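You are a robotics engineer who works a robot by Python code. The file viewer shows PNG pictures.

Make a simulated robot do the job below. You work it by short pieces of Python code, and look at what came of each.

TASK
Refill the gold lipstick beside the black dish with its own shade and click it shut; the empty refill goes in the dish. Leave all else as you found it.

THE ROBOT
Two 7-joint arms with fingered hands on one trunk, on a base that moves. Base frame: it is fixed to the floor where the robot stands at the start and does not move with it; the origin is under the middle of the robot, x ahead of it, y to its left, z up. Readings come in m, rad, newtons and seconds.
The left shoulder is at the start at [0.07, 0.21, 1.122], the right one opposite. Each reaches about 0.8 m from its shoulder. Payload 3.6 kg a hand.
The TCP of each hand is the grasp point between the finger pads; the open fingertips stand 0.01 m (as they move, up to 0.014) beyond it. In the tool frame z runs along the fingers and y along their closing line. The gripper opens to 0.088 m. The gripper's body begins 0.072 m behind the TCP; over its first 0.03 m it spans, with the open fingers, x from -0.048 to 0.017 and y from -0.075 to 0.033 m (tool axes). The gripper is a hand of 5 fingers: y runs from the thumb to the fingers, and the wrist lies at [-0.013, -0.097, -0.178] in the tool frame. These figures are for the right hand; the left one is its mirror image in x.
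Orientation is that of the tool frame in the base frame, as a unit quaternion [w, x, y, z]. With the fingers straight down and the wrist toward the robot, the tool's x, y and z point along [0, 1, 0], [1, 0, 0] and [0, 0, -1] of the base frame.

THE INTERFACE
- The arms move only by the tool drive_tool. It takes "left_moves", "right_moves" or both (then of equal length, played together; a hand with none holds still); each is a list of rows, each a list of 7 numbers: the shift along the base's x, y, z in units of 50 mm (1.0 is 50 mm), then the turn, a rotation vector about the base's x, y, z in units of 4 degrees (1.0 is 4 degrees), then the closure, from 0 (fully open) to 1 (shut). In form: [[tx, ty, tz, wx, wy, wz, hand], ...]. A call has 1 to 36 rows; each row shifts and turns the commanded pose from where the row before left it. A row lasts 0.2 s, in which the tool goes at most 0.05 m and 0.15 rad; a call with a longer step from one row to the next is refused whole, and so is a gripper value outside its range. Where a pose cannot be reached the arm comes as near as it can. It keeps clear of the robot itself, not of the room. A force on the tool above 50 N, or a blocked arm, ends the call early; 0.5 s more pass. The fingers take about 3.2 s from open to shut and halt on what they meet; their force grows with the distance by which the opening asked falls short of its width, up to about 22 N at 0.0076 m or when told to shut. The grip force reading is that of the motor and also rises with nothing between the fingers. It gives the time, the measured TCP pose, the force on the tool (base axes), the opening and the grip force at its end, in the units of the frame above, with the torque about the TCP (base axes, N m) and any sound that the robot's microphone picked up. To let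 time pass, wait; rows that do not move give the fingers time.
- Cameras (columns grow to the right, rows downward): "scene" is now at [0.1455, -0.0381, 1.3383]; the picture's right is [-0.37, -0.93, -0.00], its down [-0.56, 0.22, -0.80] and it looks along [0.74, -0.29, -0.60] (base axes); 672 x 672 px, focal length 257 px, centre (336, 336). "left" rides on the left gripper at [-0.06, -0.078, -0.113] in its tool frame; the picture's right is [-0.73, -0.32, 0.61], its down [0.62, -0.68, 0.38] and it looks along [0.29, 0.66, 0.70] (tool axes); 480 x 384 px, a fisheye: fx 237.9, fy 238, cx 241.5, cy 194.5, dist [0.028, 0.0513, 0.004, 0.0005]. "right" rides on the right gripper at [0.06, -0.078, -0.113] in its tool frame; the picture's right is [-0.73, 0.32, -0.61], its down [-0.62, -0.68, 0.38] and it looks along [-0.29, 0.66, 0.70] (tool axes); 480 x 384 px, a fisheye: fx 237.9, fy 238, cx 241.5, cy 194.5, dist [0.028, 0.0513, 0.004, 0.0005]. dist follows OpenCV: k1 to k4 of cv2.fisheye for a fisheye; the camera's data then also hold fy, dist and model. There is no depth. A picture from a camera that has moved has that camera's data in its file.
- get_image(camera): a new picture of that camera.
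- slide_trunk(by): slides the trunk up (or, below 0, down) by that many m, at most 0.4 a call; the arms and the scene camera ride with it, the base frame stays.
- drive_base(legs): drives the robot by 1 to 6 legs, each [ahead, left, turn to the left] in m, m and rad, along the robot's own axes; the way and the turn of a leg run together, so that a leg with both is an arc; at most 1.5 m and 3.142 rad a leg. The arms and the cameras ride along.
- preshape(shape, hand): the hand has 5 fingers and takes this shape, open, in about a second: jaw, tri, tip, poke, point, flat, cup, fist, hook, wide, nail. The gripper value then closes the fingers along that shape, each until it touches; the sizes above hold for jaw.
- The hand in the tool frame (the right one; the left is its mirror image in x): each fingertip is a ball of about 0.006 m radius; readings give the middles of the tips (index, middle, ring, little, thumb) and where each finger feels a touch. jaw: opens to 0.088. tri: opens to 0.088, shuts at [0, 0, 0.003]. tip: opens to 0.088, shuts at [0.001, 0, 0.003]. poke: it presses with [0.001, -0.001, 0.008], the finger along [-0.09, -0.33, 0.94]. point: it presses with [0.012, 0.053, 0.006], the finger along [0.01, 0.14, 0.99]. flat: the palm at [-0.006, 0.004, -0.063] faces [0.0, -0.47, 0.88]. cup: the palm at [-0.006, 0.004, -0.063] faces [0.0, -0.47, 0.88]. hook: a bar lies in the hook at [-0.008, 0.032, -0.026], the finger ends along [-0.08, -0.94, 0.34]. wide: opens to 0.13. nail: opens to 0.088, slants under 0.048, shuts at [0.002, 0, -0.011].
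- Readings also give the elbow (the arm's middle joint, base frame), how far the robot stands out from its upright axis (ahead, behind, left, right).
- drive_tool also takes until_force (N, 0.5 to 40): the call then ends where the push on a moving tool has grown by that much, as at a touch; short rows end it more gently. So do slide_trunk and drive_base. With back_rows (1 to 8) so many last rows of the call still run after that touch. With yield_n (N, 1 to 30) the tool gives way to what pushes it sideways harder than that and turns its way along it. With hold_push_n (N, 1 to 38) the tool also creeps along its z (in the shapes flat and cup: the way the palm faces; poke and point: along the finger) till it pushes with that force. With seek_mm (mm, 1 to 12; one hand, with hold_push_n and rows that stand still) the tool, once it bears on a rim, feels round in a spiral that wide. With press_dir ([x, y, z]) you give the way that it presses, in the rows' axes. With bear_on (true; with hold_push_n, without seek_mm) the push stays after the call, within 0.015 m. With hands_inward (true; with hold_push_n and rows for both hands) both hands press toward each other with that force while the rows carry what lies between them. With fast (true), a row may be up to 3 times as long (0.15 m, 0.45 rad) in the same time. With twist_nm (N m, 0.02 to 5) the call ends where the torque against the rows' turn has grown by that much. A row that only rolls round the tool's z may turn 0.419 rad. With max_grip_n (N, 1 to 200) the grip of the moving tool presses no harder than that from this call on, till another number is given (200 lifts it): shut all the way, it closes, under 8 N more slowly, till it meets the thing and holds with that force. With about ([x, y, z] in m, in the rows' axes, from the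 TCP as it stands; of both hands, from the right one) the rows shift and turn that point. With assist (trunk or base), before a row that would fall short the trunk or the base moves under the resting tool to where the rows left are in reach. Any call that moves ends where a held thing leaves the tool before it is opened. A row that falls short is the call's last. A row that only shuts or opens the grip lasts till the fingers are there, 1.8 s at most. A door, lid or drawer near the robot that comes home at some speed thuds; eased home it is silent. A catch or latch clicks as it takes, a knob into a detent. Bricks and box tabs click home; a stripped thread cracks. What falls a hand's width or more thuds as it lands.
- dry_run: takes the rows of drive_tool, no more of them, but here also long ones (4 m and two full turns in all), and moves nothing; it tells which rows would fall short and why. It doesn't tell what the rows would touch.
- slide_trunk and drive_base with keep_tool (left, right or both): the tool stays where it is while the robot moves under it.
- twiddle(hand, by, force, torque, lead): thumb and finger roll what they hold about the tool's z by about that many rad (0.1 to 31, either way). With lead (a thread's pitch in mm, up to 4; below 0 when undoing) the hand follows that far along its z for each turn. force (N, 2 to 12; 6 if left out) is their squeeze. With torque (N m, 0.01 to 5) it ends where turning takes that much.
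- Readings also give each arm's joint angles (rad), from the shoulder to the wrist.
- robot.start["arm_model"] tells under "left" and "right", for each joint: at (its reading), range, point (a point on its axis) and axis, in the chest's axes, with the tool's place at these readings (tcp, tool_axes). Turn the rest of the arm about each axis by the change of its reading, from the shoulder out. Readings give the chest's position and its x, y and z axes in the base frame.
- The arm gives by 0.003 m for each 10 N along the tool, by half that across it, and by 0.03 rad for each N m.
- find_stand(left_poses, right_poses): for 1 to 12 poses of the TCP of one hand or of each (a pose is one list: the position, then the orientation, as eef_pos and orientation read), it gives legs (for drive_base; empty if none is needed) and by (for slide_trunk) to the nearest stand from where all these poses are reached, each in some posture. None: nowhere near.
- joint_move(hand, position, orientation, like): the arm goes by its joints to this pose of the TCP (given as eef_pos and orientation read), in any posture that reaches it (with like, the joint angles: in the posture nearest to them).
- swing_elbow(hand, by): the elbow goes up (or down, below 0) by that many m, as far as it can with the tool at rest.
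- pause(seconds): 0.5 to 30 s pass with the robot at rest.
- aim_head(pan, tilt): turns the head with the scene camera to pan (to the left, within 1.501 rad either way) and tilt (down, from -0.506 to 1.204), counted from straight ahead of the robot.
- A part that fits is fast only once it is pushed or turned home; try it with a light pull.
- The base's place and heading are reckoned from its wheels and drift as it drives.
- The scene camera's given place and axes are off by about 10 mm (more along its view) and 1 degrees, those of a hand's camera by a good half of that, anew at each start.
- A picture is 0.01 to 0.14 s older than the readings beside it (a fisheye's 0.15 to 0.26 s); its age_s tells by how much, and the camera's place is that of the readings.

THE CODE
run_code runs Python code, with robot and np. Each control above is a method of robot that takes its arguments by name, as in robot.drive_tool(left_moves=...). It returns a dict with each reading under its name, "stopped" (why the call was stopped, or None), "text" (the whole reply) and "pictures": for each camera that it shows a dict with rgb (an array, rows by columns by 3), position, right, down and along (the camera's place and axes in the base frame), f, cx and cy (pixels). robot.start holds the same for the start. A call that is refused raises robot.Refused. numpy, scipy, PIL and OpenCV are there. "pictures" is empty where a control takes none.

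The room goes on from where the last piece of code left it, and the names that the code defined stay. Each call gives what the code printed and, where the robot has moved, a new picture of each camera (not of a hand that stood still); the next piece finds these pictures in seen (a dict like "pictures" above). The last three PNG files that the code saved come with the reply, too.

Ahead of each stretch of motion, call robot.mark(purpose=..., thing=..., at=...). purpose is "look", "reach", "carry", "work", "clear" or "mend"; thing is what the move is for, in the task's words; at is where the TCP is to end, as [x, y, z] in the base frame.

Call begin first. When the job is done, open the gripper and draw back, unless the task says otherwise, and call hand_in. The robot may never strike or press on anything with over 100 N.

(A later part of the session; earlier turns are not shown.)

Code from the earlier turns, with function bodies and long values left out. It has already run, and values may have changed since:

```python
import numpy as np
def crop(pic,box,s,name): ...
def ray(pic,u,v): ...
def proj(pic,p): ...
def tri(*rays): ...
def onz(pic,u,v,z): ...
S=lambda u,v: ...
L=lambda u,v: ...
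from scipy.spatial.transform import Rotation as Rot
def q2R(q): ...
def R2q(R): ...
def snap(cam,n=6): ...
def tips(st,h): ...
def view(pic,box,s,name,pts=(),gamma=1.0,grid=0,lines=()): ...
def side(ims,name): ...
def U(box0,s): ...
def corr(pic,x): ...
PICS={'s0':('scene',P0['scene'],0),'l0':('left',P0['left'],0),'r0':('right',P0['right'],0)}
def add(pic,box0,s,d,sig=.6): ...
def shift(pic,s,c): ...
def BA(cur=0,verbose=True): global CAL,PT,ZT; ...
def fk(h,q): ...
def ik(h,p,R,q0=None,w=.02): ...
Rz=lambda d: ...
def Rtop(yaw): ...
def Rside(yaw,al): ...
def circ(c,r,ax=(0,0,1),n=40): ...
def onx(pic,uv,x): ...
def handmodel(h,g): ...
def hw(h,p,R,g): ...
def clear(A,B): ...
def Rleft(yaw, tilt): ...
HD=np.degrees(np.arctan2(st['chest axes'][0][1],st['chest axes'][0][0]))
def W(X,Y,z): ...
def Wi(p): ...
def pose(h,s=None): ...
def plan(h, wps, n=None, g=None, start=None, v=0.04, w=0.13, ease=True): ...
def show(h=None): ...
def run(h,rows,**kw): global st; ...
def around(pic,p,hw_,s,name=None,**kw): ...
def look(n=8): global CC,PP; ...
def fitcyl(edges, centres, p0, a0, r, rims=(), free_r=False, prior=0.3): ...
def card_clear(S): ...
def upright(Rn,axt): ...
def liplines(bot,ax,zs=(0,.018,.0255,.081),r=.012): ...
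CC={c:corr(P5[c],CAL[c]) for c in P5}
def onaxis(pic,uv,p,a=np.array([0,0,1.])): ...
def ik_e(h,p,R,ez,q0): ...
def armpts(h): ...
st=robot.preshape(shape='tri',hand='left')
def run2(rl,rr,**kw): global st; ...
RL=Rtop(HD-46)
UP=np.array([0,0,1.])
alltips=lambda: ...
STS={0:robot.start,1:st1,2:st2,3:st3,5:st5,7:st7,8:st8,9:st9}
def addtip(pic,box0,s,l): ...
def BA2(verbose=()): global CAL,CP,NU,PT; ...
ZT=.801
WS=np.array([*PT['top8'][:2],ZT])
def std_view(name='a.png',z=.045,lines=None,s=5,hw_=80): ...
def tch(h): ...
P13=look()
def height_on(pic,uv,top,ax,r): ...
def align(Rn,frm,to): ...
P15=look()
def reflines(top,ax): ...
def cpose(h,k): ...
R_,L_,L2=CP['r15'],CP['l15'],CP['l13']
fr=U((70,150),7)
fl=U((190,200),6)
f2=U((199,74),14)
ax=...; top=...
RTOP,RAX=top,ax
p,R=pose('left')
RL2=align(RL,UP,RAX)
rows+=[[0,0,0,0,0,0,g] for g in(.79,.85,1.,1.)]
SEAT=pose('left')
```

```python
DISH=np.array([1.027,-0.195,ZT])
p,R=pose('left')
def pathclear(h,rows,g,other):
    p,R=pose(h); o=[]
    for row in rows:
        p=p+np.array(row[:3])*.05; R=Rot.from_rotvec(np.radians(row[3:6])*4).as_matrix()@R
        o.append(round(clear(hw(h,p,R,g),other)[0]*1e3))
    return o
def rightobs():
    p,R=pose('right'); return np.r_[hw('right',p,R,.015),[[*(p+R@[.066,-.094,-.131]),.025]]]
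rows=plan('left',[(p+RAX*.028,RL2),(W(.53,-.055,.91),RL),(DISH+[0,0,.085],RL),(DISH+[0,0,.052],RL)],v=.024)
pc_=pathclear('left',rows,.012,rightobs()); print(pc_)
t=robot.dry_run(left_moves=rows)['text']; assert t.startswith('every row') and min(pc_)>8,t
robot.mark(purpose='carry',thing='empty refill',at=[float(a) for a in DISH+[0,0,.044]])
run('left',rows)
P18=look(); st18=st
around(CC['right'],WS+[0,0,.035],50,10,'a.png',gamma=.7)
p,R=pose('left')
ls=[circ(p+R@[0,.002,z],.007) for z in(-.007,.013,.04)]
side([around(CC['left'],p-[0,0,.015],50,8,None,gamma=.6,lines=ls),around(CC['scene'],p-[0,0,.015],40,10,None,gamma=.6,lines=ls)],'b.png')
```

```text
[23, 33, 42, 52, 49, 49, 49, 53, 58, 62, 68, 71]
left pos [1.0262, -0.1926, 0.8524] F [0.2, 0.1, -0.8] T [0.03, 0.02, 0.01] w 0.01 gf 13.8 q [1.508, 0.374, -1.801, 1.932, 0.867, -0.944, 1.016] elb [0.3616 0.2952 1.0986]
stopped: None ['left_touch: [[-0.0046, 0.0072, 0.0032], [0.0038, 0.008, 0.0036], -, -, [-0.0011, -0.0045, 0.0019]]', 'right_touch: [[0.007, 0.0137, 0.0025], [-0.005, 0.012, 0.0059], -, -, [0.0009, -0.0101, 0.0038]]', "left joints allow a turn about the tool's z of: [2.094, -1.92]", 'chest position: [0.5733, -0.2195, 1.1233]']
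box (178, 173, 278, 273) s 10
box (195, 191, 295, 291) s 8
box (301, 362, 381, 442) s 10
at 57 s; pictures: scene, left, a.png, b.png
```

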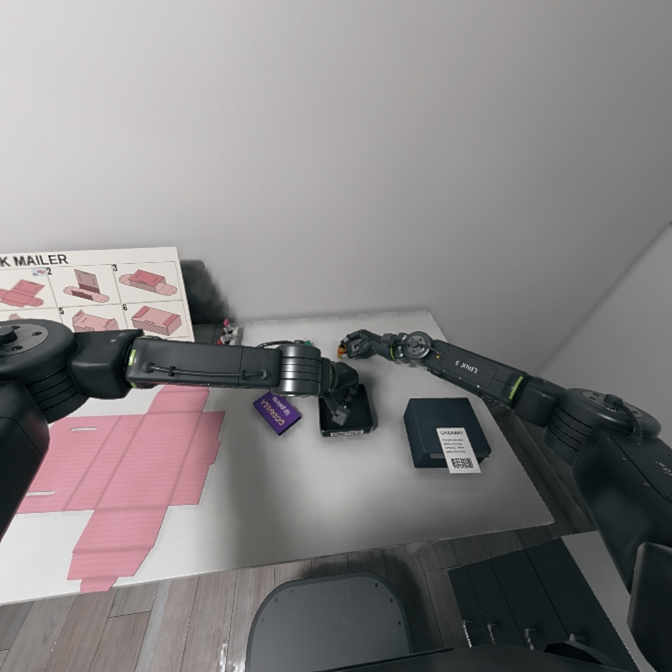

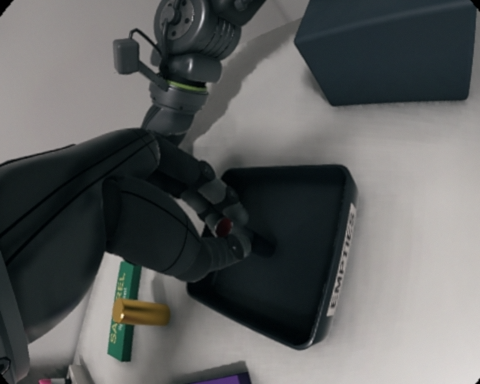

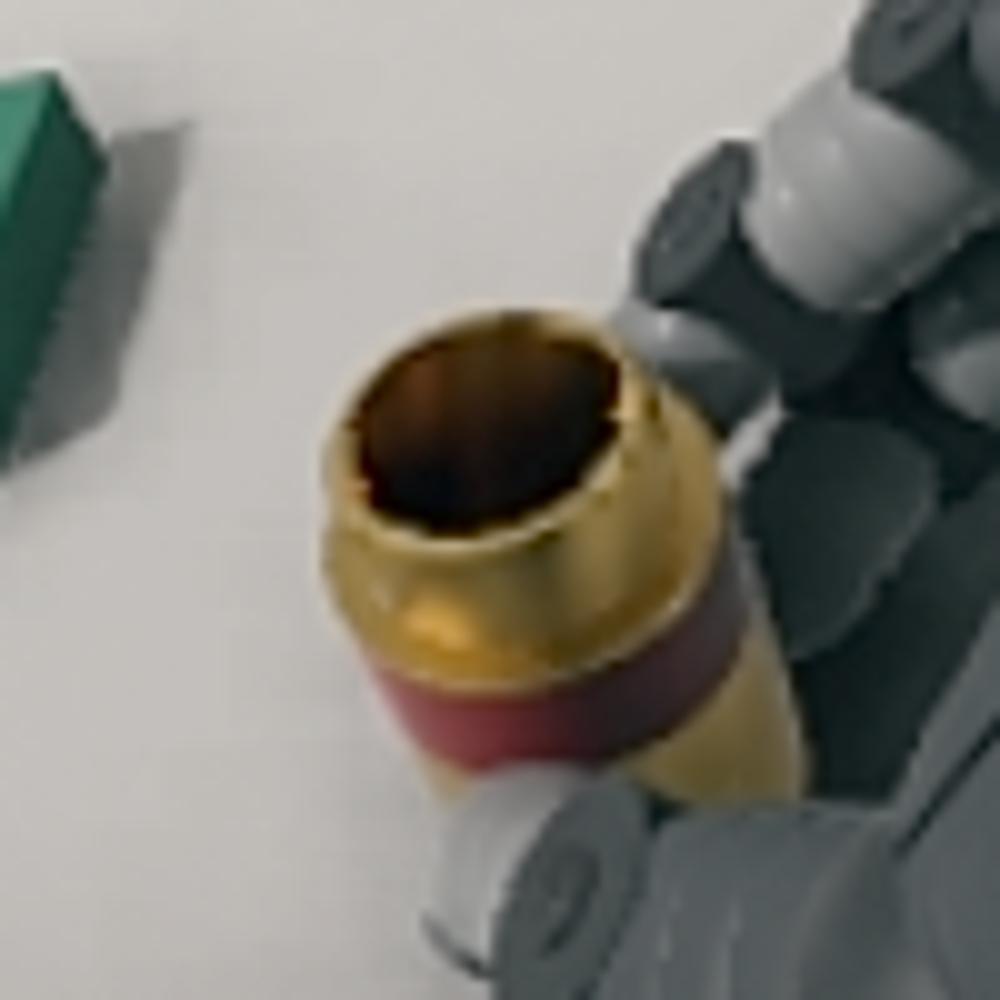

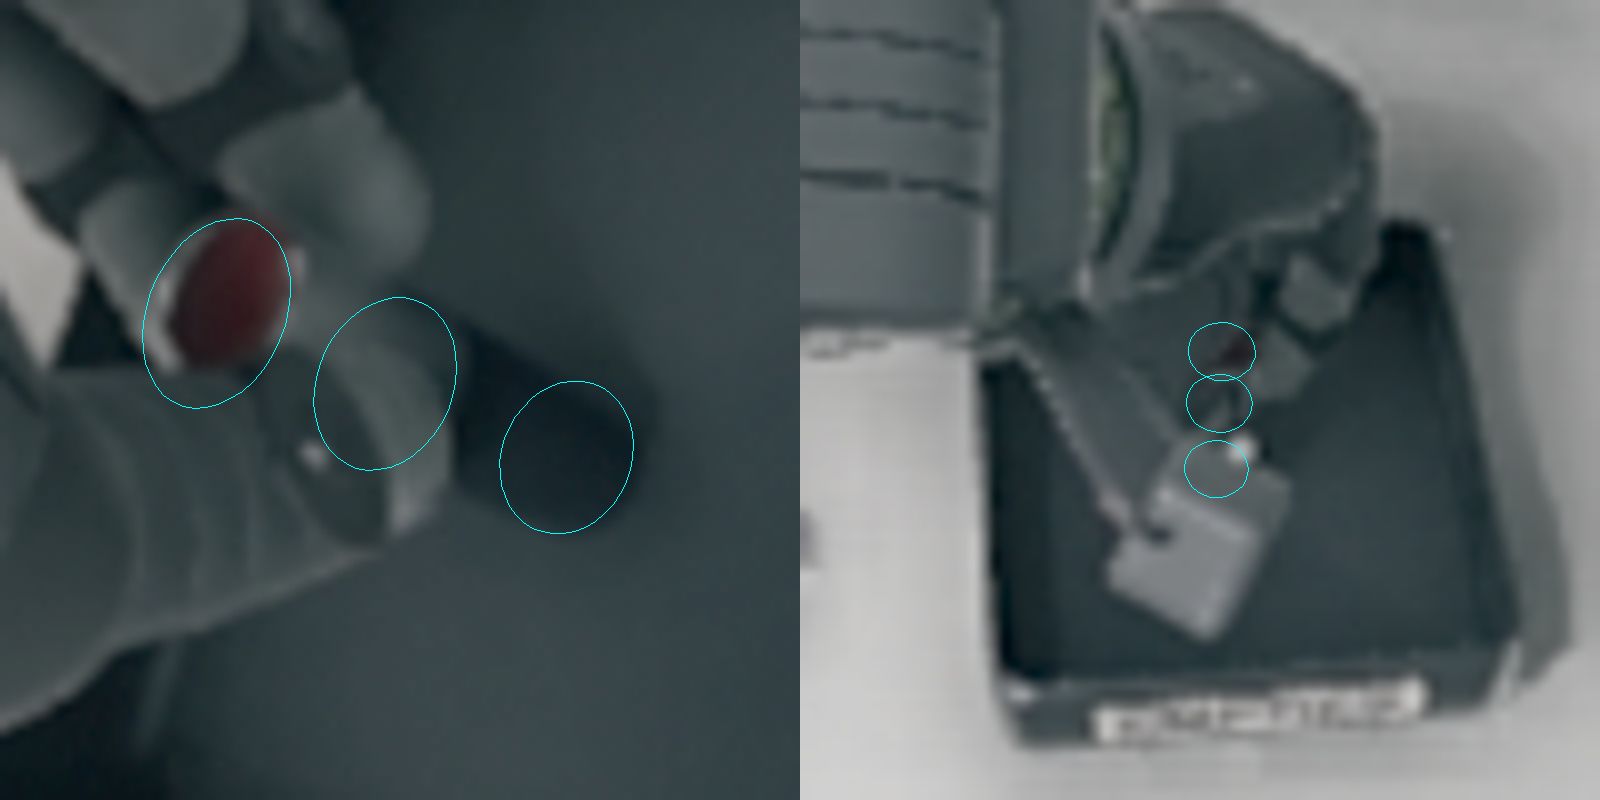

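```python
run('left',[[0,0,-.04,0,0,0,1.]]*1+[[0,0,-.025,0,0,0,1.]]*10,until_force=2.5)
assert st['stopped']
robot.mark(purpose='clear',thing='empty refill',at=[float(a) for a in pose('left')[0]+[0,0,.04]])
run('left',[[0,0,0,0,0,0,g] for g in (.92,.84,.75,.68)])
P19=look(); st19=st
p,R=pose('left')
ls=[circ(p+R@[0,.002,z],.007) for z in(-.007,.013,.04)]
around(CC['left'],p-[0,0,.015],50,8,'a.png',gamma=.6,lines=ls)
RED=PT['redw'].copy(); cb=Wi(PT['card_t'])
brown=np.array([[*PT[k][:2],ZT+z,.007 if z<.05 else .006] for z in np.linspace(.02,.064,12) for k in('brownw','pinkw')])
for yaw in range(50,-100,-10):
    o=[]
    for g in(.015,.019):
        c=[(card_clear(hw('left',RED+[0,0,dz],Rtop(HD+yaw),g)),clear(hw('left',RED+[0,0,dz],Rtop(HD+yaw),g),brown)[0]) for dz in(-.006,.005,.02,.04,.06)]
        o.append('%s %s'%((np.array(c)[:,0]*1e3).round(0),(np.array(c)[:,1]*1e3).round(0)))
    print('%4d'%yaw,' | '.join(o))
```

```text
left pos [1.0274, -0.1949, 0.8464] F [0.2, -0.6, -0.5] T [0.0, 0.01, 0.0] w 0.0097 gf 13.9 q [1.491, 0.365, -1.805, 1.918, 0.85, -0.941, 1.019] elb [0.3654 0.2951 1.0939]
stopped: stopped in row 8 (left hand): the force on the tool changed by as much as was asked; the commanded pose now lies on the row's line, as far along as the tool got ['left_touch: [[-0.0048, 0.0067, 0.0032], [0.0034, 0.0079, 0.0041], -, -, [-0.0015, -0.0037, 0.0016]]', 'right_touch: [[0.0069, 0.0133, 0.0025], [-0.0047, 0.0121, 0.006], -, -, [0.0014, -0.0103, 0.0029]]', "left joints allow a turn about the tool's z of: [2.094, -1.92]", 'chest position: [0.5733, -0.2195, 1.1233]', "stopped in row 8 (left hand): the force on the tool changed by as much as was asked; the commanded pose now lies on the row's line, as far along as the tool got"]
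left pos [1.0268, -0.1949, 0.8449] F [-0.3, -0.3, 0.9] T [0.01, 0.02, -0.02] w 0.0291 gf 0.2 q [1.491, 0.367, -1.805, 1.916, 0.85, -0.937, 1.016] elb [0.3654 0.2951 1.0939]
stopped: None ['left_mean force: [-0.25, 0.13, 0.21]', 'right_mean force: [0.07, 0.07, 0.27]', 'right_touch: [[0.0053, 0.0132, 0.0016], [-0.0053, 0.012, 0.0062], -, -, [0.0013, -0.0098, 0.0028]]', "left joints allow a turn about the tool's z of: [2.094, -1.92]", 'chest position: [0.5733, -0.2195, 1.1233]']
box (198, 188, 298, 288) s 8
  50 [ 5.  5.  9.  9. 15.] [10. 11. 14. 23. 39.] | [ 5.  5.  8.  8. 13.] [10. 11. 13. 22. 38.]
  40 [ 6.  6.  7. 12. 15.] [ 5.  7. 11. 22. 38.] | [ 6.  6.  7. 11. 14.] [ 5.  6. 10. 20. 37.]
  30 [ 2.  5.  8. 10. 17.] [-0.  3. 10. 21. 37.] | [ 2.  5.  8. 10. 17.] [-1.  2.  8. 19. 36.]
  20 [ 3.  3.  6. 11. 15.] [-4.  1.  9. 21. 37.] | [ 3.  3.  6. 11. 15.] [-6. -1.  6. 19. 36.]
  10 [ 4.  4.  5. 11. 17.] [-5.  1.  9. 22. 38.] | [ 4.  4.  5. 11. 17.] [-7. -1.  6. 19. 36.]
   0 [ 5.  6.  7. 10. 16.] [-4.  1.  9. 23. 39.] | [ 5.  6.  7. 10. 16.] [-4. -1.  7. 20. 37.]
 -10 [ 8.  9. 10. 12. 16.] [-9. -2.  7. 22. 38.] | [ 8.  9. 10. 12. 16.] [-10.  -4.   5.  19.  36.]
 -20 [11. 12. 14. 17. 19.] [-8. -2.  7. 21. 37.] | [11. 12. 14. 17. 19.] [-8. -4.  5. 19. 36.]
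 -30 [12. 14. 18. 20. 23.] [-5.  1.  8. 21. 37.] | [12. 14. 18. 20. 23.] [-5. -0.  6. 19. 36.]
 -40 [13. 15. 19. 23. 26.] [-8.  3. 10. 22. 38.] | [13. 15. 19. 23. 26.] [-8.  3.  9. 20. 36.]
 -50 [11. 15. 21. 25. 29.] [-5.  4. 13. 23. 38.] | [11. 15. 21. 25. 29.] [-5.  4. 12. 22. 38.]
 -60 [10. 14. 19. 27. 32.] [-1.  6. 16. 24. 39.] | [10. 14. 19. 27. 32.] [-1.  6. 15. 24. 39.]
 -70 [ 5. 10. 17. 26. 34.] [ 2.  8. 18. 26. 41.] | [ 5. 10. 17. 26. 34.] [ 2.  8. 19. 26. 41.]
 -80 [ 3.  7. 14. 23. 32.] [ 2. 10. 21. 28. 42.] | [ 3.  7. 14. 23. 32.] [ 2. 10. 22. 29. 43.]
 -90 [-4.  2.  9. 19. 29.] [ 3. 11. 23. 31. 44.] | [-4.  2.  9. 19. 29.] [ 3. 11. 23. 32. 45.]
at 61 s; pictures: scene, left, a.png
```

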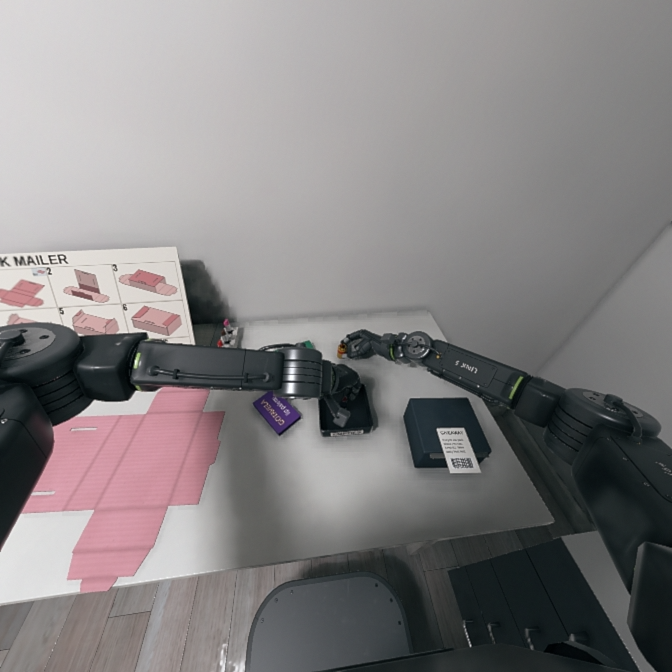

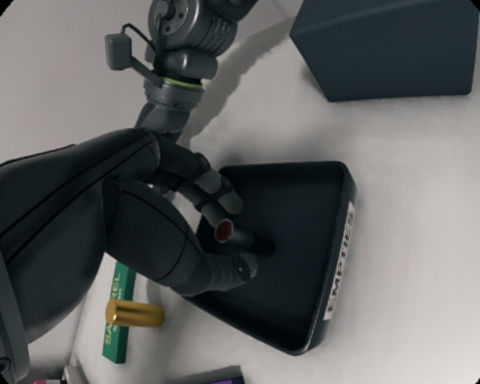

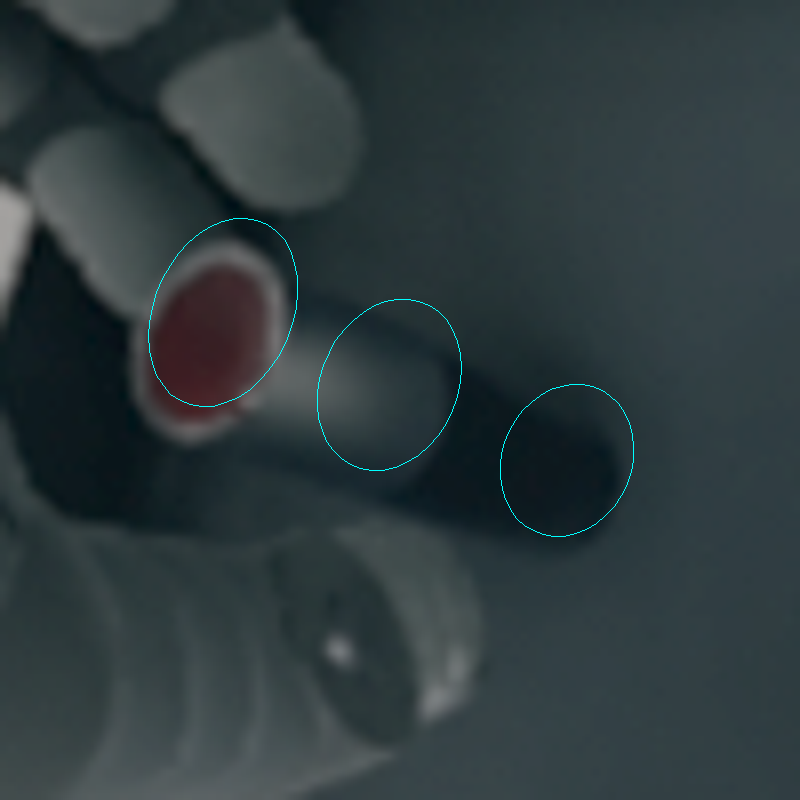

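```python
_hm=handmodel
def handmodel(h,g):
    S=_hm('right',g).copy(); rows_=[]
    for c in [[((-.024,.022,-.064),.010),((-.024,.022,-.028),.007),((-.023,.001,-.029),.007),((-.0212,-.006,-.049),.006)],
              [((-.038,.015,-.068),.010),((-.038,.0135,-.038),.007),((-.034,-.003,-.038),.0065),((-.031,-.0065,-.053),.006)]]:
        for (a,ra),(b,rb) in zip(c[:-1],c[1:]):
            for t in np.linspace(0,1,5): rows_.append(np.r_[np.array(a)*(1-t)+np.array(b)*t,ra*(1-t)+rb*t])
    S[30:60]=rows_
    if h=='left': S[:,0]*=-1
    return S
p,R=pose('left')
for yaw in (70,60,50,40,-50,-60,-70,-80):
    Rr=Rtop(HD+yaw); pg=RED-[0,0,.009]-Rr@np.array([0,.001,.003])
    c=np.array([(card_clear(hw('left',pg+[0,0,dz],Rr,.019)),clear(hw('left',pg+[0,0,dz],Rr,.019),brown)[0]) for dz in(0,.01,.03,.05)])
    rows=plan('left',[(p+[0,0,.04],R),(pg+[0,0,.06],Rr),(pg,Rr)])
    print(yaw,(c.T*1e3).round(0).tolist(),len(rows),robot.dry_run(left_moves=rows)['text'].split('\n')[0][:120])
```

```text
70 [[5.0, 4.0, 7.0, 14.0], [18.0, 18.0, 20.0, 29.0]] 21 every row is in reach
60 [[9.0, 7.0, 6.0, 10.0], [14.0, 15.0, 17.0, 27.0]] 19 every row is in reach
50 [[13.0, 11.0, 8.0, 10.0], [10.0, 11.0, 14.0, 25.0]] 18 every row is in reach
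40 [[13.0, 14.0, 13.0, 12.0], [5.0, 6.0, 12.0, 24.0]] 17 every row is in reach
-50 [[10.0, 14.0, 21.0, 23.0], [-1.0, 7.0, 14.0, 25.0]] 14 every row is in reach
-60 [[10.0, 13.0, 20.0, 26.0], [1.0, 8.0, 16.0, 27.0]] 14 every row is in reach
-70 [[5.0, 10.0, 19.0, 27.0], [3.0, 10.0, 19.0, 29.0]] 14 every row is in reach
-80 [[2.0, 6.0, 15.0, 24.0], [6.0, 12.0, 23.0, 31.0]] 14 every row is in reach
at 61 s; pictures: scene
```

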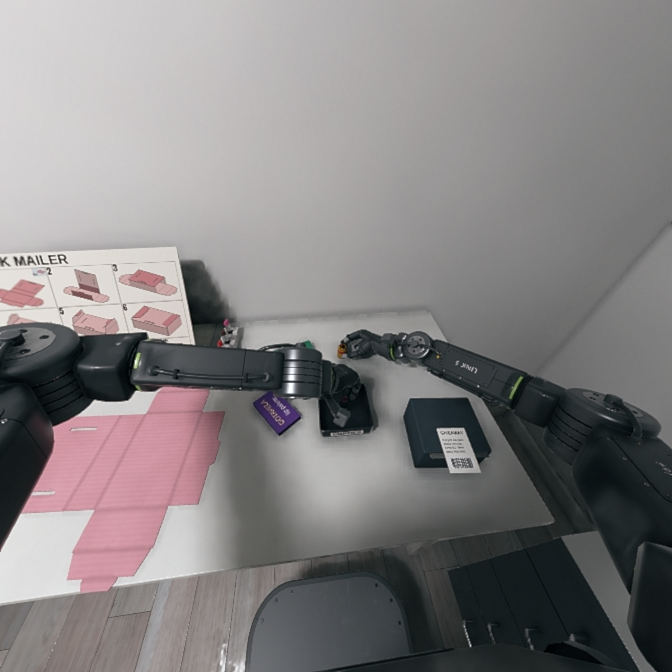

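```python
RR_=Rtop(HD+47); pg=RED-[0,0,.009]-RR_@np.array([0,.001,.003])
rows=plan('left',[(p+[0,0,.035],R),(W(.585,.175,.915),Rtop(HD+33),.62),(pg+[0,0,.055],RR_,.62),(pg+[0,0,.042],RR_,.62)],v=.036,w=.14)
q_,R_=pose('left'); o=[]
for row in rows:
    q_=q_+np.array(row[:3])*.05; R_=Rot.from_rotvec(np.radians(row[3:6])*4).as_matrix()@R_; o.append((round(card_clear(hw('left',q_,R_,.023))*1e3),round(q_[2],3)))
pc_=pathclear('left',rows,.022,rightobs()); print(o,pc_)
t=robot.dry_run(left_moves=rows)['text']; assert t.startswith('every row') and min(pc_)>8 and min(o)[0]>5,t
robot.mark(purpose='reach',thing='red refill',at=[float(a) for a in pg])
run('left',rows); print(pg+[0,0,.042])
P20=look(); STS[20]=st
ls=[circ(RED+[0,0,z],.007) for z in(0,-.02)]
view(CC['left'],(170,120,370,330),6,'a.png',gamma=.6,lines=ls,pts=[PT[k] for k in('hfr','hfl','hbr','brownw','pinkw','card_t')]+list(tips(st,'left')[[0,1,4]]))
view(CC['right'],(0,60,130,220),8,'b.png',gamma=.6,lines=ls,pts=tips(st,'left')[[0,1,4]])
around(CC['scene'],RED+[0,0,.03],40,11,'c.png',gamma=.6,lines=ls,pts=tips(st,'left')[[0,1,4]])
```

```text
[(337, np.float64(0.859)), (346, np.float64(0.88)), (345, np.float64(0.887)), (331, np.float64(0.894)), (311, np.float64(0.899)), (286, np.float64(0.904)), (257, np.float64(0.907)), (227, np.float64(0.91)), (196, np.float64(0.912)), (159, np.float64(0.914)), (123, np.float64(0.915)), (91, np.float64(0.915)), (57, np.float64(0.914)), (18, np.float64(0.906)), (9, np.float64(0.897)), (8, np.float64(0.887))] [66, 59, 62, 70, 85, 108, 138, 160, 166, 177, 191, 209, 231, 257, 253, 246]
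left pos [1.1536, 0.1283, 0.89] F [0.1, 0.7, 0.4] T [0.01, 0.02, 0.01] w 0.0341 gf 0.1 q [1.791, 0.487, -2.115, 1.374, 1.189, -1.281, 1.824] elb [0.3499 0.3293 1.1683]
stopped: None ['right_touch: [[0.0058, 0.0128, 0.002], [-0.005, 0.0122, 0.0052], -, -, [-0.0005, -0.0101, 0.0023]]', "left joints allow a turn about the tool's z of: [2.269, -0.698]", 'chest position: [0.5717, -0.2196, 1.125]']
[1.152  0.1257 0.8872]
box (176, 296, 256, 376) s 11
at 65 s; pictures: scene, left, a.png, b.png, c.png
```

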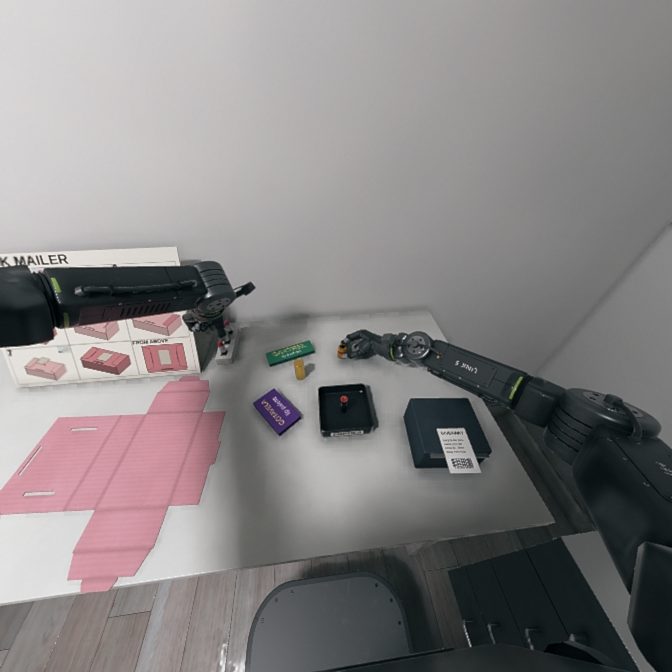

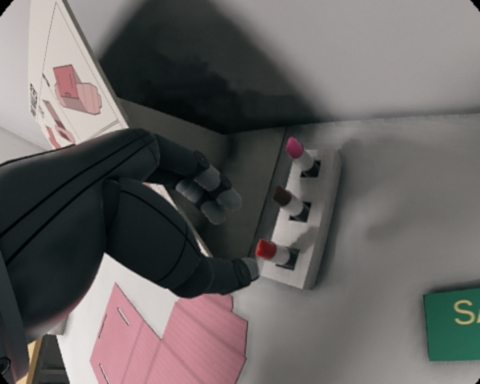

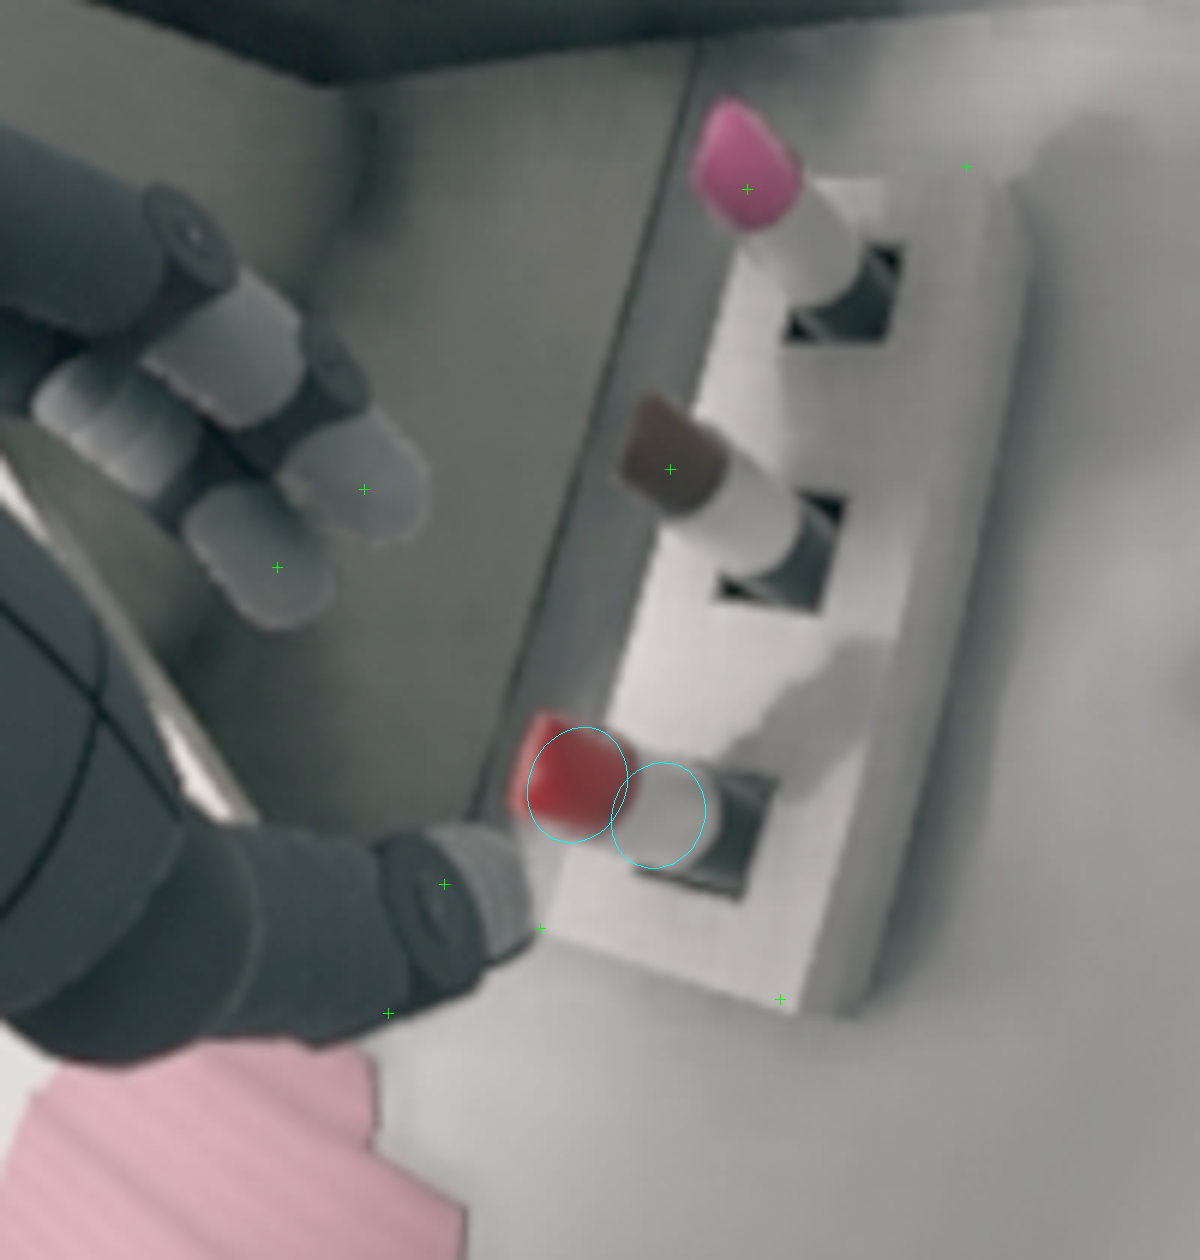

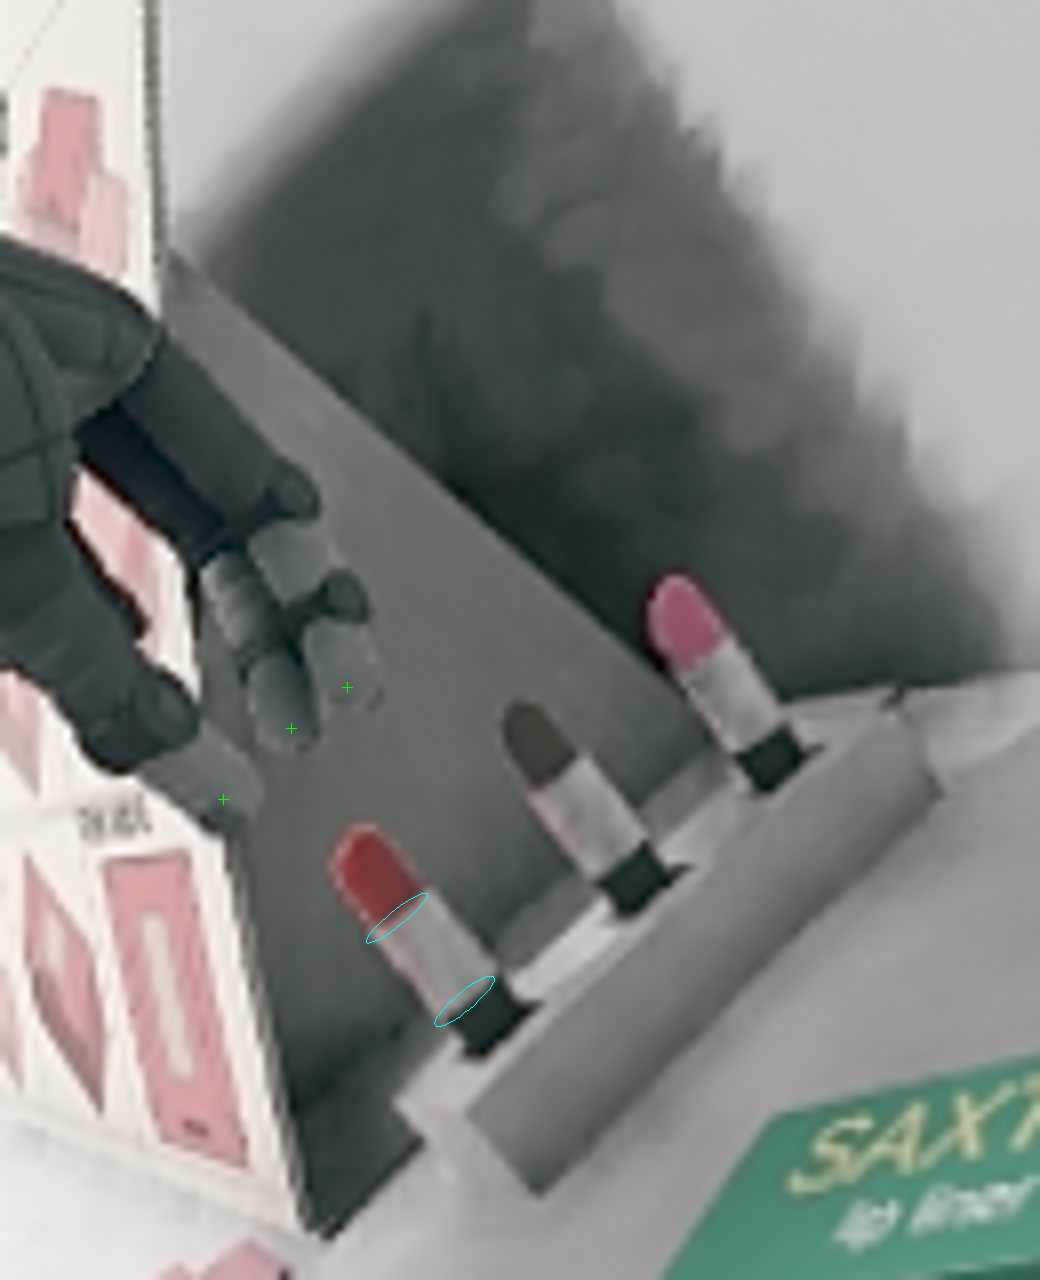

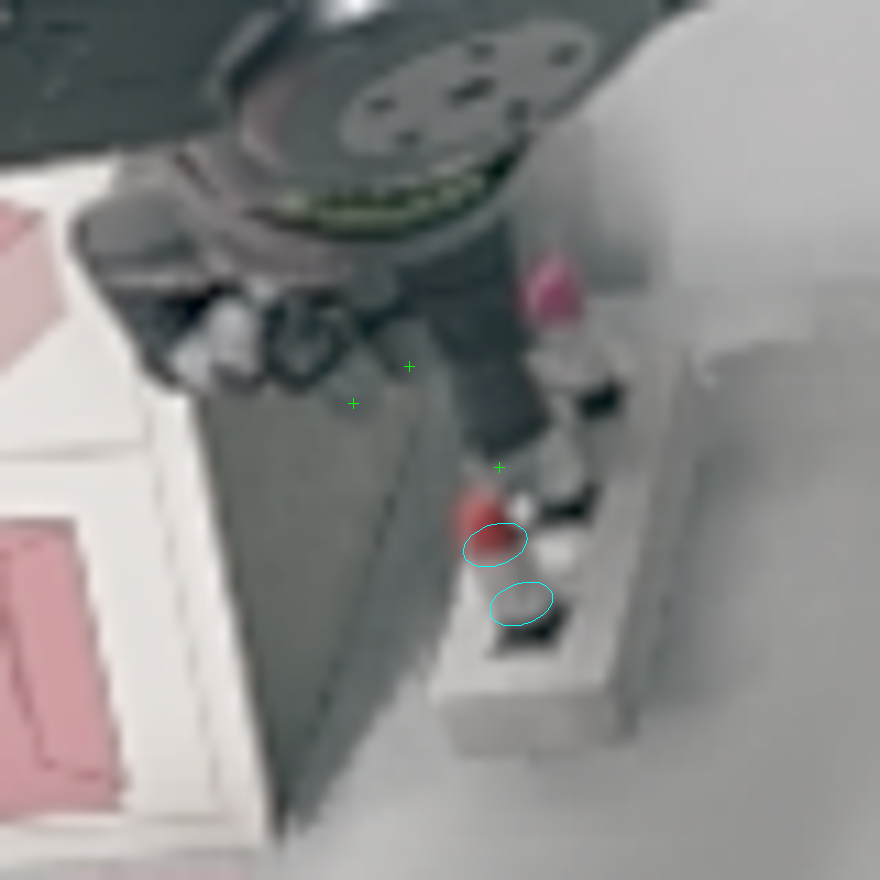

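```python
PICS.update({'l20':('left',P20['left'],1),'r20':('right',P20['right'],1),'s20':('scene',P20['scene'],1)})
add('l20',(170,120),6,dict(redw=(592,786),hfr=(795,1014),hfl=(545,935),hbr=(984,177),hfr_t=(856,1015)),.6)
add('r20',(0,60),8,dict(redw=(402,910),hfr=(467,1113),hfl=(392,1100),hbr=(892,706),hfr_t=(541,1196),brownw=(558,775),pinkw=(700,655),gA=(776,1113)),.6)
addtip('r20',(0,60),8,[('left',0,(350,682),.8),('left',1,(287,722),.8),('left',4,(229,795),.8)])
addtip('l20',(170,120),6,[('left',0,(378,492),1),('left',1,(283,577),1)])
BA2(['redw'])
p,R=cpose('left',20); d=R.T@(PT['redw']-p); print(d)
RED=PT['redw'].copy()
pg=RED-[0,0,.0095]-RR_@np.array([0,.001,.003])-NU['left',20][:3]
p,R=pose('left'); print(pg,pg-p)
assert np.linalg.norm((pg-p)[:2])<.007
rows=plan('left',[(np.r_[pg[:2],p[2]-.012],RR_,.62),(pg,RR_,.68)],v=.012)
run('left',rows)
P21=look(); st21=st
ls=[circ(RED+[0,0,z],.007) for z in(0,-.02)]
a=around(CC['left'],RED,55,7,None,gamma=.6,lines=ls,pts=[PT[k] for k in('hfr','hfl')]+list(tips(st,'left')[[0,1,4]]))
b=view(CC['right'],(0,120,100,220),8,None,gamma=.6,lines=ls,pts=tips(st,'left')[[0,1,4]])
side([a,b],'a.png')
p,R=pose('left'); print(R.T@(RED-p))
```

```text
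scene [ 0.0068 -0.0046  0.0166 -0.0182  0.0099 -0.0009]
left [ 0.0055  0.0046  0.0088 -0.0016  0.0063 -0.0044]
right [ 0.0003 -0.0009  0.0041 -0.0041 -0.0045 -0.0047]
15 left [ 0.0007  0.0008 -0.0004  0.0008 -0.0002 -0.0001] right [-0.0005  0.     -0.0007 -0.0006 -0.0001 -0.0014]
20 left [ 0.      0.0006  0.0001  0.0004 -0.0004 -0.    ] right [-0.0006 -0.0001 -0.0002 -0.0007  0.0007  0.0005]
redw [1.1531 0.1257 0.8512]
bad [('s0', 'leg_f', array([-2.2,  1. ])), ('l1', 'gD', array([0.4, 1. ])), ('r8', 'card_t', array([2.1, 0.1]))] [(('l0', 'left', 2), array([0.8, 2.5])), (('s1', 'right', 0), array([1.7, 0.5])), (('l9', 'left', 0), array([ 3. , -1.2])), (('l9', 'left', 1), array([1.4, 1. ])), (('r9', 'right', 1), array([ 0.2, -1.8])), (('l20', 'left', 0), array([-1.9, -0.2]))]
[-0.0013 -0.003   0.0389]
[1.1525 0.1242 0.8446] [-0.0011 -0.0041 -0.0454]
left pos [1.1519, 0.1218, 0.8427] F [-0.7, 0.8, -0.1] T [0.02, -0.03, 0.02] w 0.029 gf 0.1 q [1.695, 0.461, -2.124, 1.342, 1.122, -1.237, 1.883] elb [0.3513 0.3257 1.1437]
stopped: None ['right_touch: [[0.0055, 0.0131, 0.0015], [-0.005, 0.0127, 0.0055], -, -, [0.0006, -0.0095, 0.0019]]', "left joints allow a turn about the tool's z of: [1.047, -0.698]", 'chest position: [0.5718, -0.2196, 1.125]']
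box (165, 173, 275, 283) s 7
[ 0.001   0.0039 -0.0085]
at 66 s; pictures: scene, left, a.png
```

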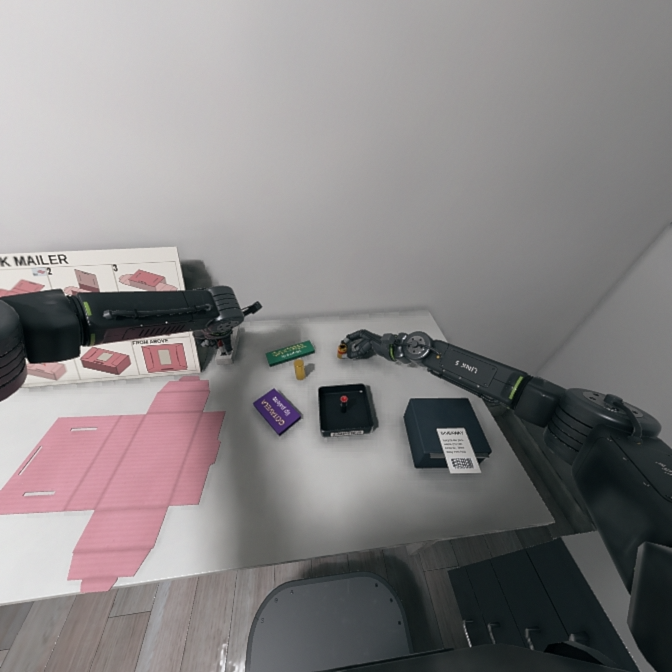

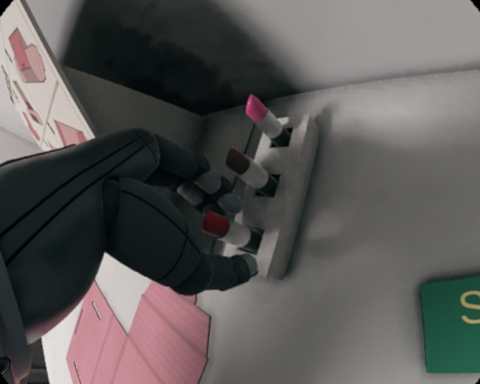

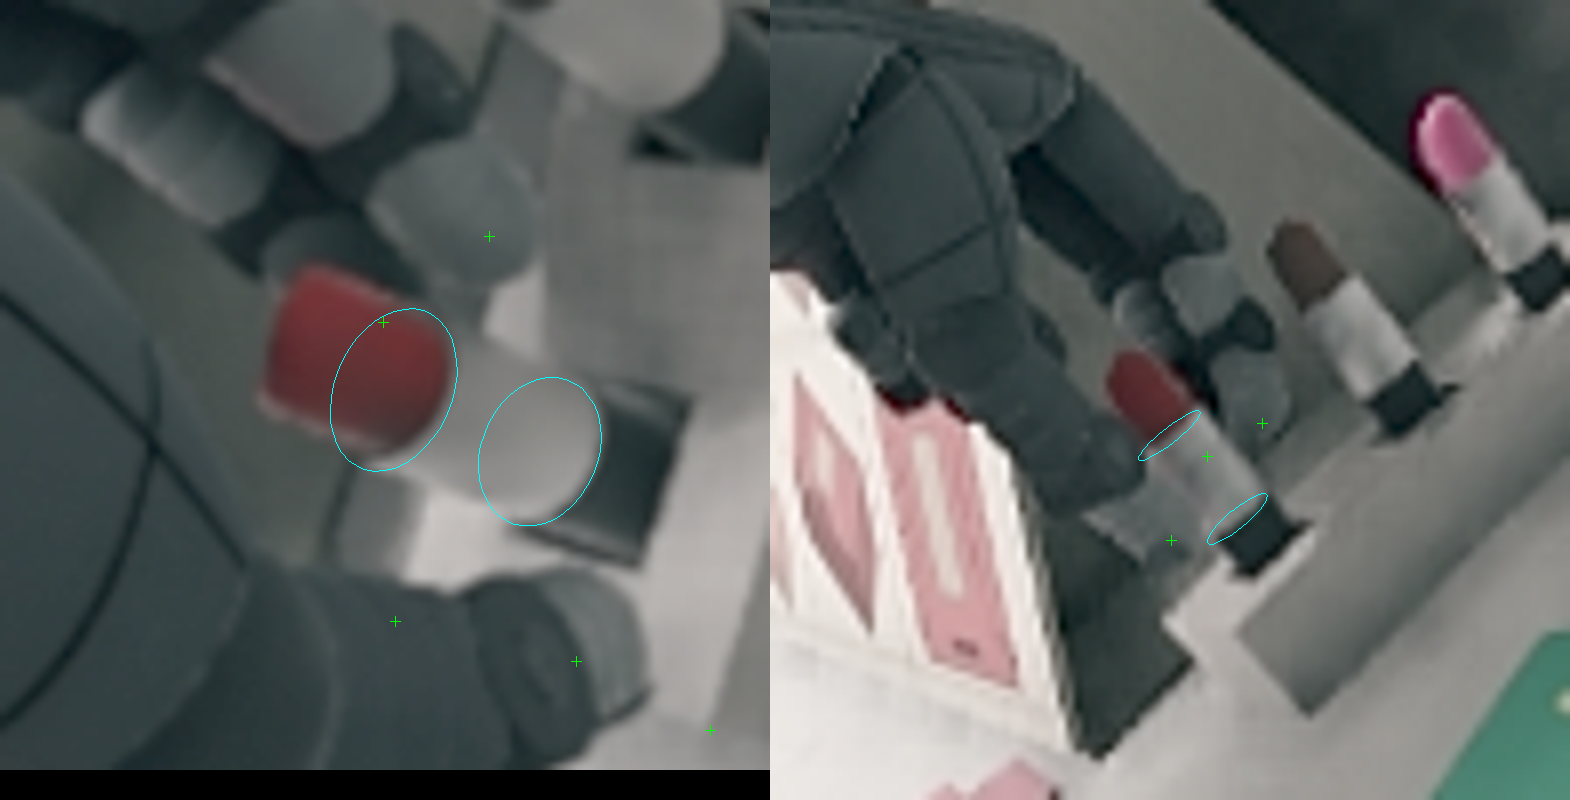

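```python
d=R@np.array([.001,.0018,-.001])/.05
rows=[[*map(float,d),0,0,0,.73]]+[[0,0,0,0,0,0,g] for g in(.79,.85,1.,1.)]
run('left',rows,max_grip_n=13)
P22=look(); st22=st
a=around(CC['left'],RED,55,7,None,gamma=.6,lines=ls,pts=[PT[k] for k in('hfr','hfl')]+list(tips(st,'left')[[0,1,4]]))
b=view(CC['right'],(0,120,100,220),8,None,gamma=.6,lines=ls,pts=tips(st,'left')[[0,1,4]])
side([a,b],'a.png')
p,R=pose('left'); print(R.T@(RED-p),st['left_fingertips'])
```

```text
left pos [1.1518, 0.1257, 0.8441] F [-0.1, -0.8, 0.9] T [0.01, -0.02, 0.02] w 0.0138 gf 9.0 q [1.695, 0.466, -2.122, 1.342, 1.121, -1.236, 1.88] elb [0.3542 0.3287 1.1443]
stopped: None ['left_mean force: [-0.09, 0.32, 0.24]', 'left_touch: [[-0.005, 0.0077, 0.0015], [0.0029, 0.0077, 0.0028], -, -, [-0.0015, -0.0037, 0.0009]]', 'right_mean force: [0.03, 0.05, 1.02]', 'right_touch: [[0.0058, 0.0132, 0.0018], [-0.0054, 0.0115, 0.005], -, -, [0.0011, -0.0095, 0.0022]]', "left joints allow a turn about the tool's z of: [1.047, -0.698]", 'chest position: [0.5716, -0.2197, 1.125]']
box (169, 172, 279, 282) s 7
[-0.0011  0.0007 -0.0071] [[-0.0077, 0.0116, 0.0017], [0.0072, 0.01, 0.0021], [0.0215, -0.0048, -0.0541], [0.0305, -0.005, -0.0578], [-0.0014, -0.0087, 0.0013]]
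at 68 s; pictures: scene, left, a.png
```

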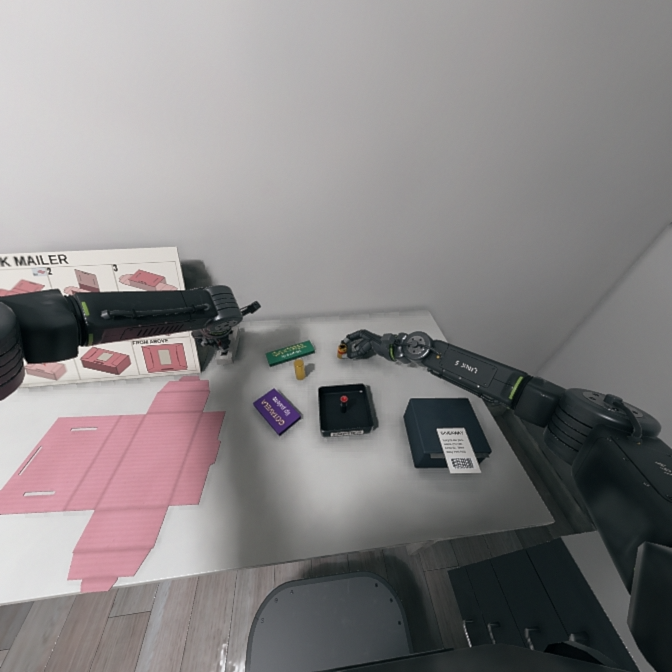

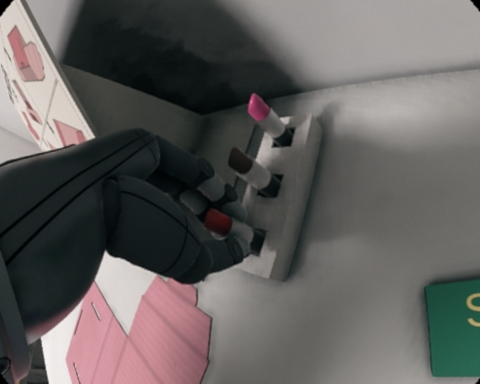

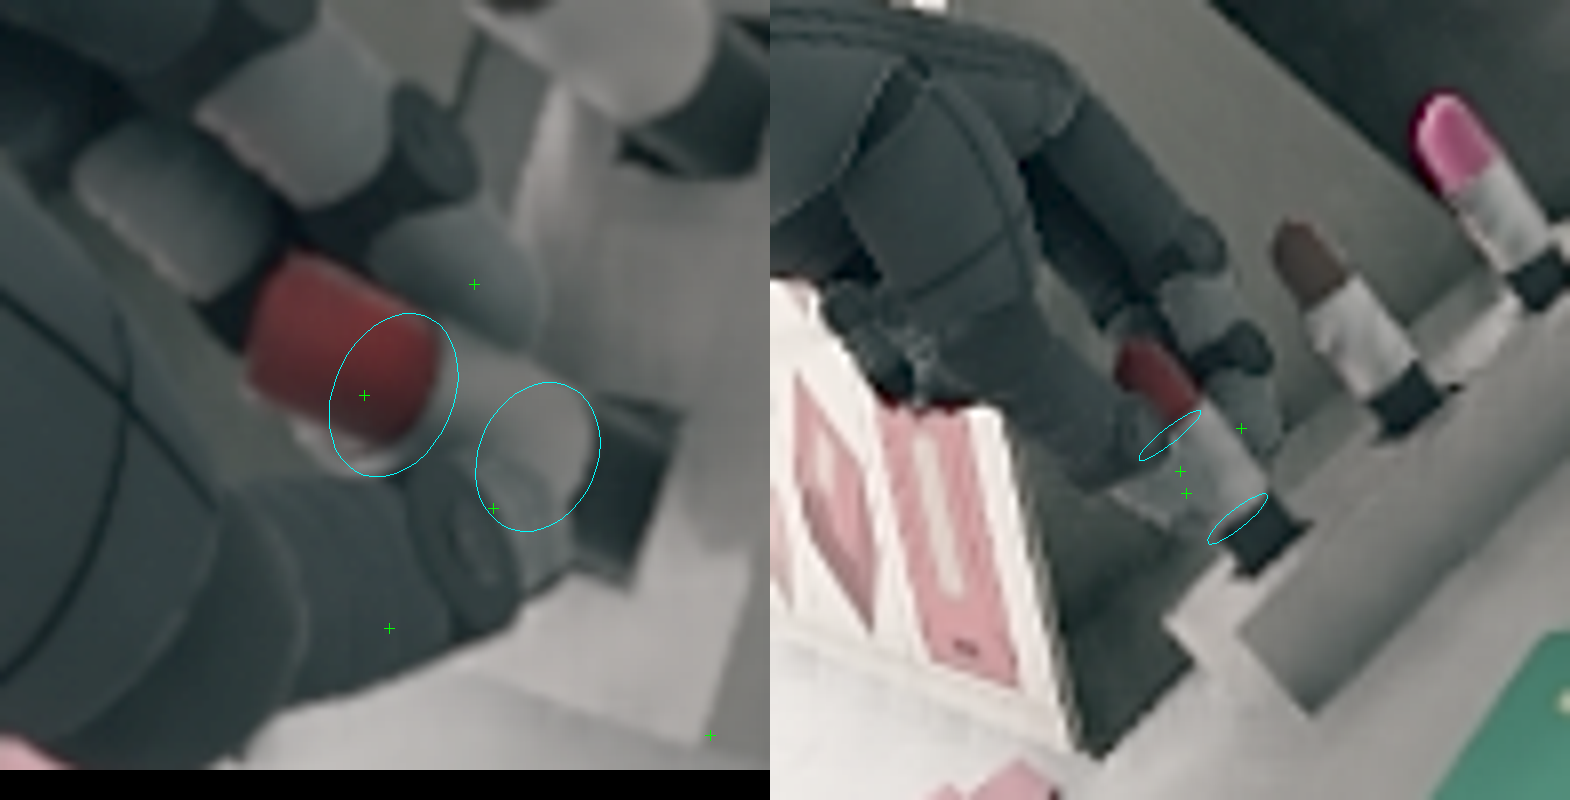

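```python
robot.mark(purpose='carry',thing='red refill',at=[float(a) for a in SEAT[0]])
run('left',[[0,0,z,0,0,0,1.] for z in(.05,.1,.14,.16,.17)])
P23=look(); st23=st
p,R=pose('left')
ls=[circ(p+R@[0,.002,z],.007,R[:,2]) for z in(-.008,.012,.039)]
a=around(CC['left'],p-[0,0,.02],55,7,None,gamma=.6,lines=ls,pts=[PT[k] for k in('hfr','hfl')])
b=view(CC['right'],(0,120,100,220),8,None,gamma=.6,lines=ls)
side([a,b],'a.png')
```

```text
left pos [1.1523, 0.1249, 0.8755] F [-0.1, 1.0, 0.3] T [0.01, -0.01, -0.03] w 0.0134 gf 9.2 q [1.765, 0.478, -2.126, 1.372, 1.168, -1.265, 1.852] elb [0.3492 0.3284 1.163 ]
stopped: None ['left_touch: [[-0.0049, 0.0081, 0.0016], [0.0036, 0.0083, 0.0023], -, -, [-0.0011, -0.0044, 0.0011]]', 'right_touch: [[0.0056, 0.013, 0.0016], [-0.0052, 0.0124, 0.0049], -, -, [0.0004, -0.01, 0.0015]]', "left joints allow a turn about the tool's z of: [2.269, -0.698]", 'chest position: [0.5717, -0.2196, 1.1252]']
box (194, 187, 304, 297) s 7
at 70 s; pictures: scene, left, a.png
```

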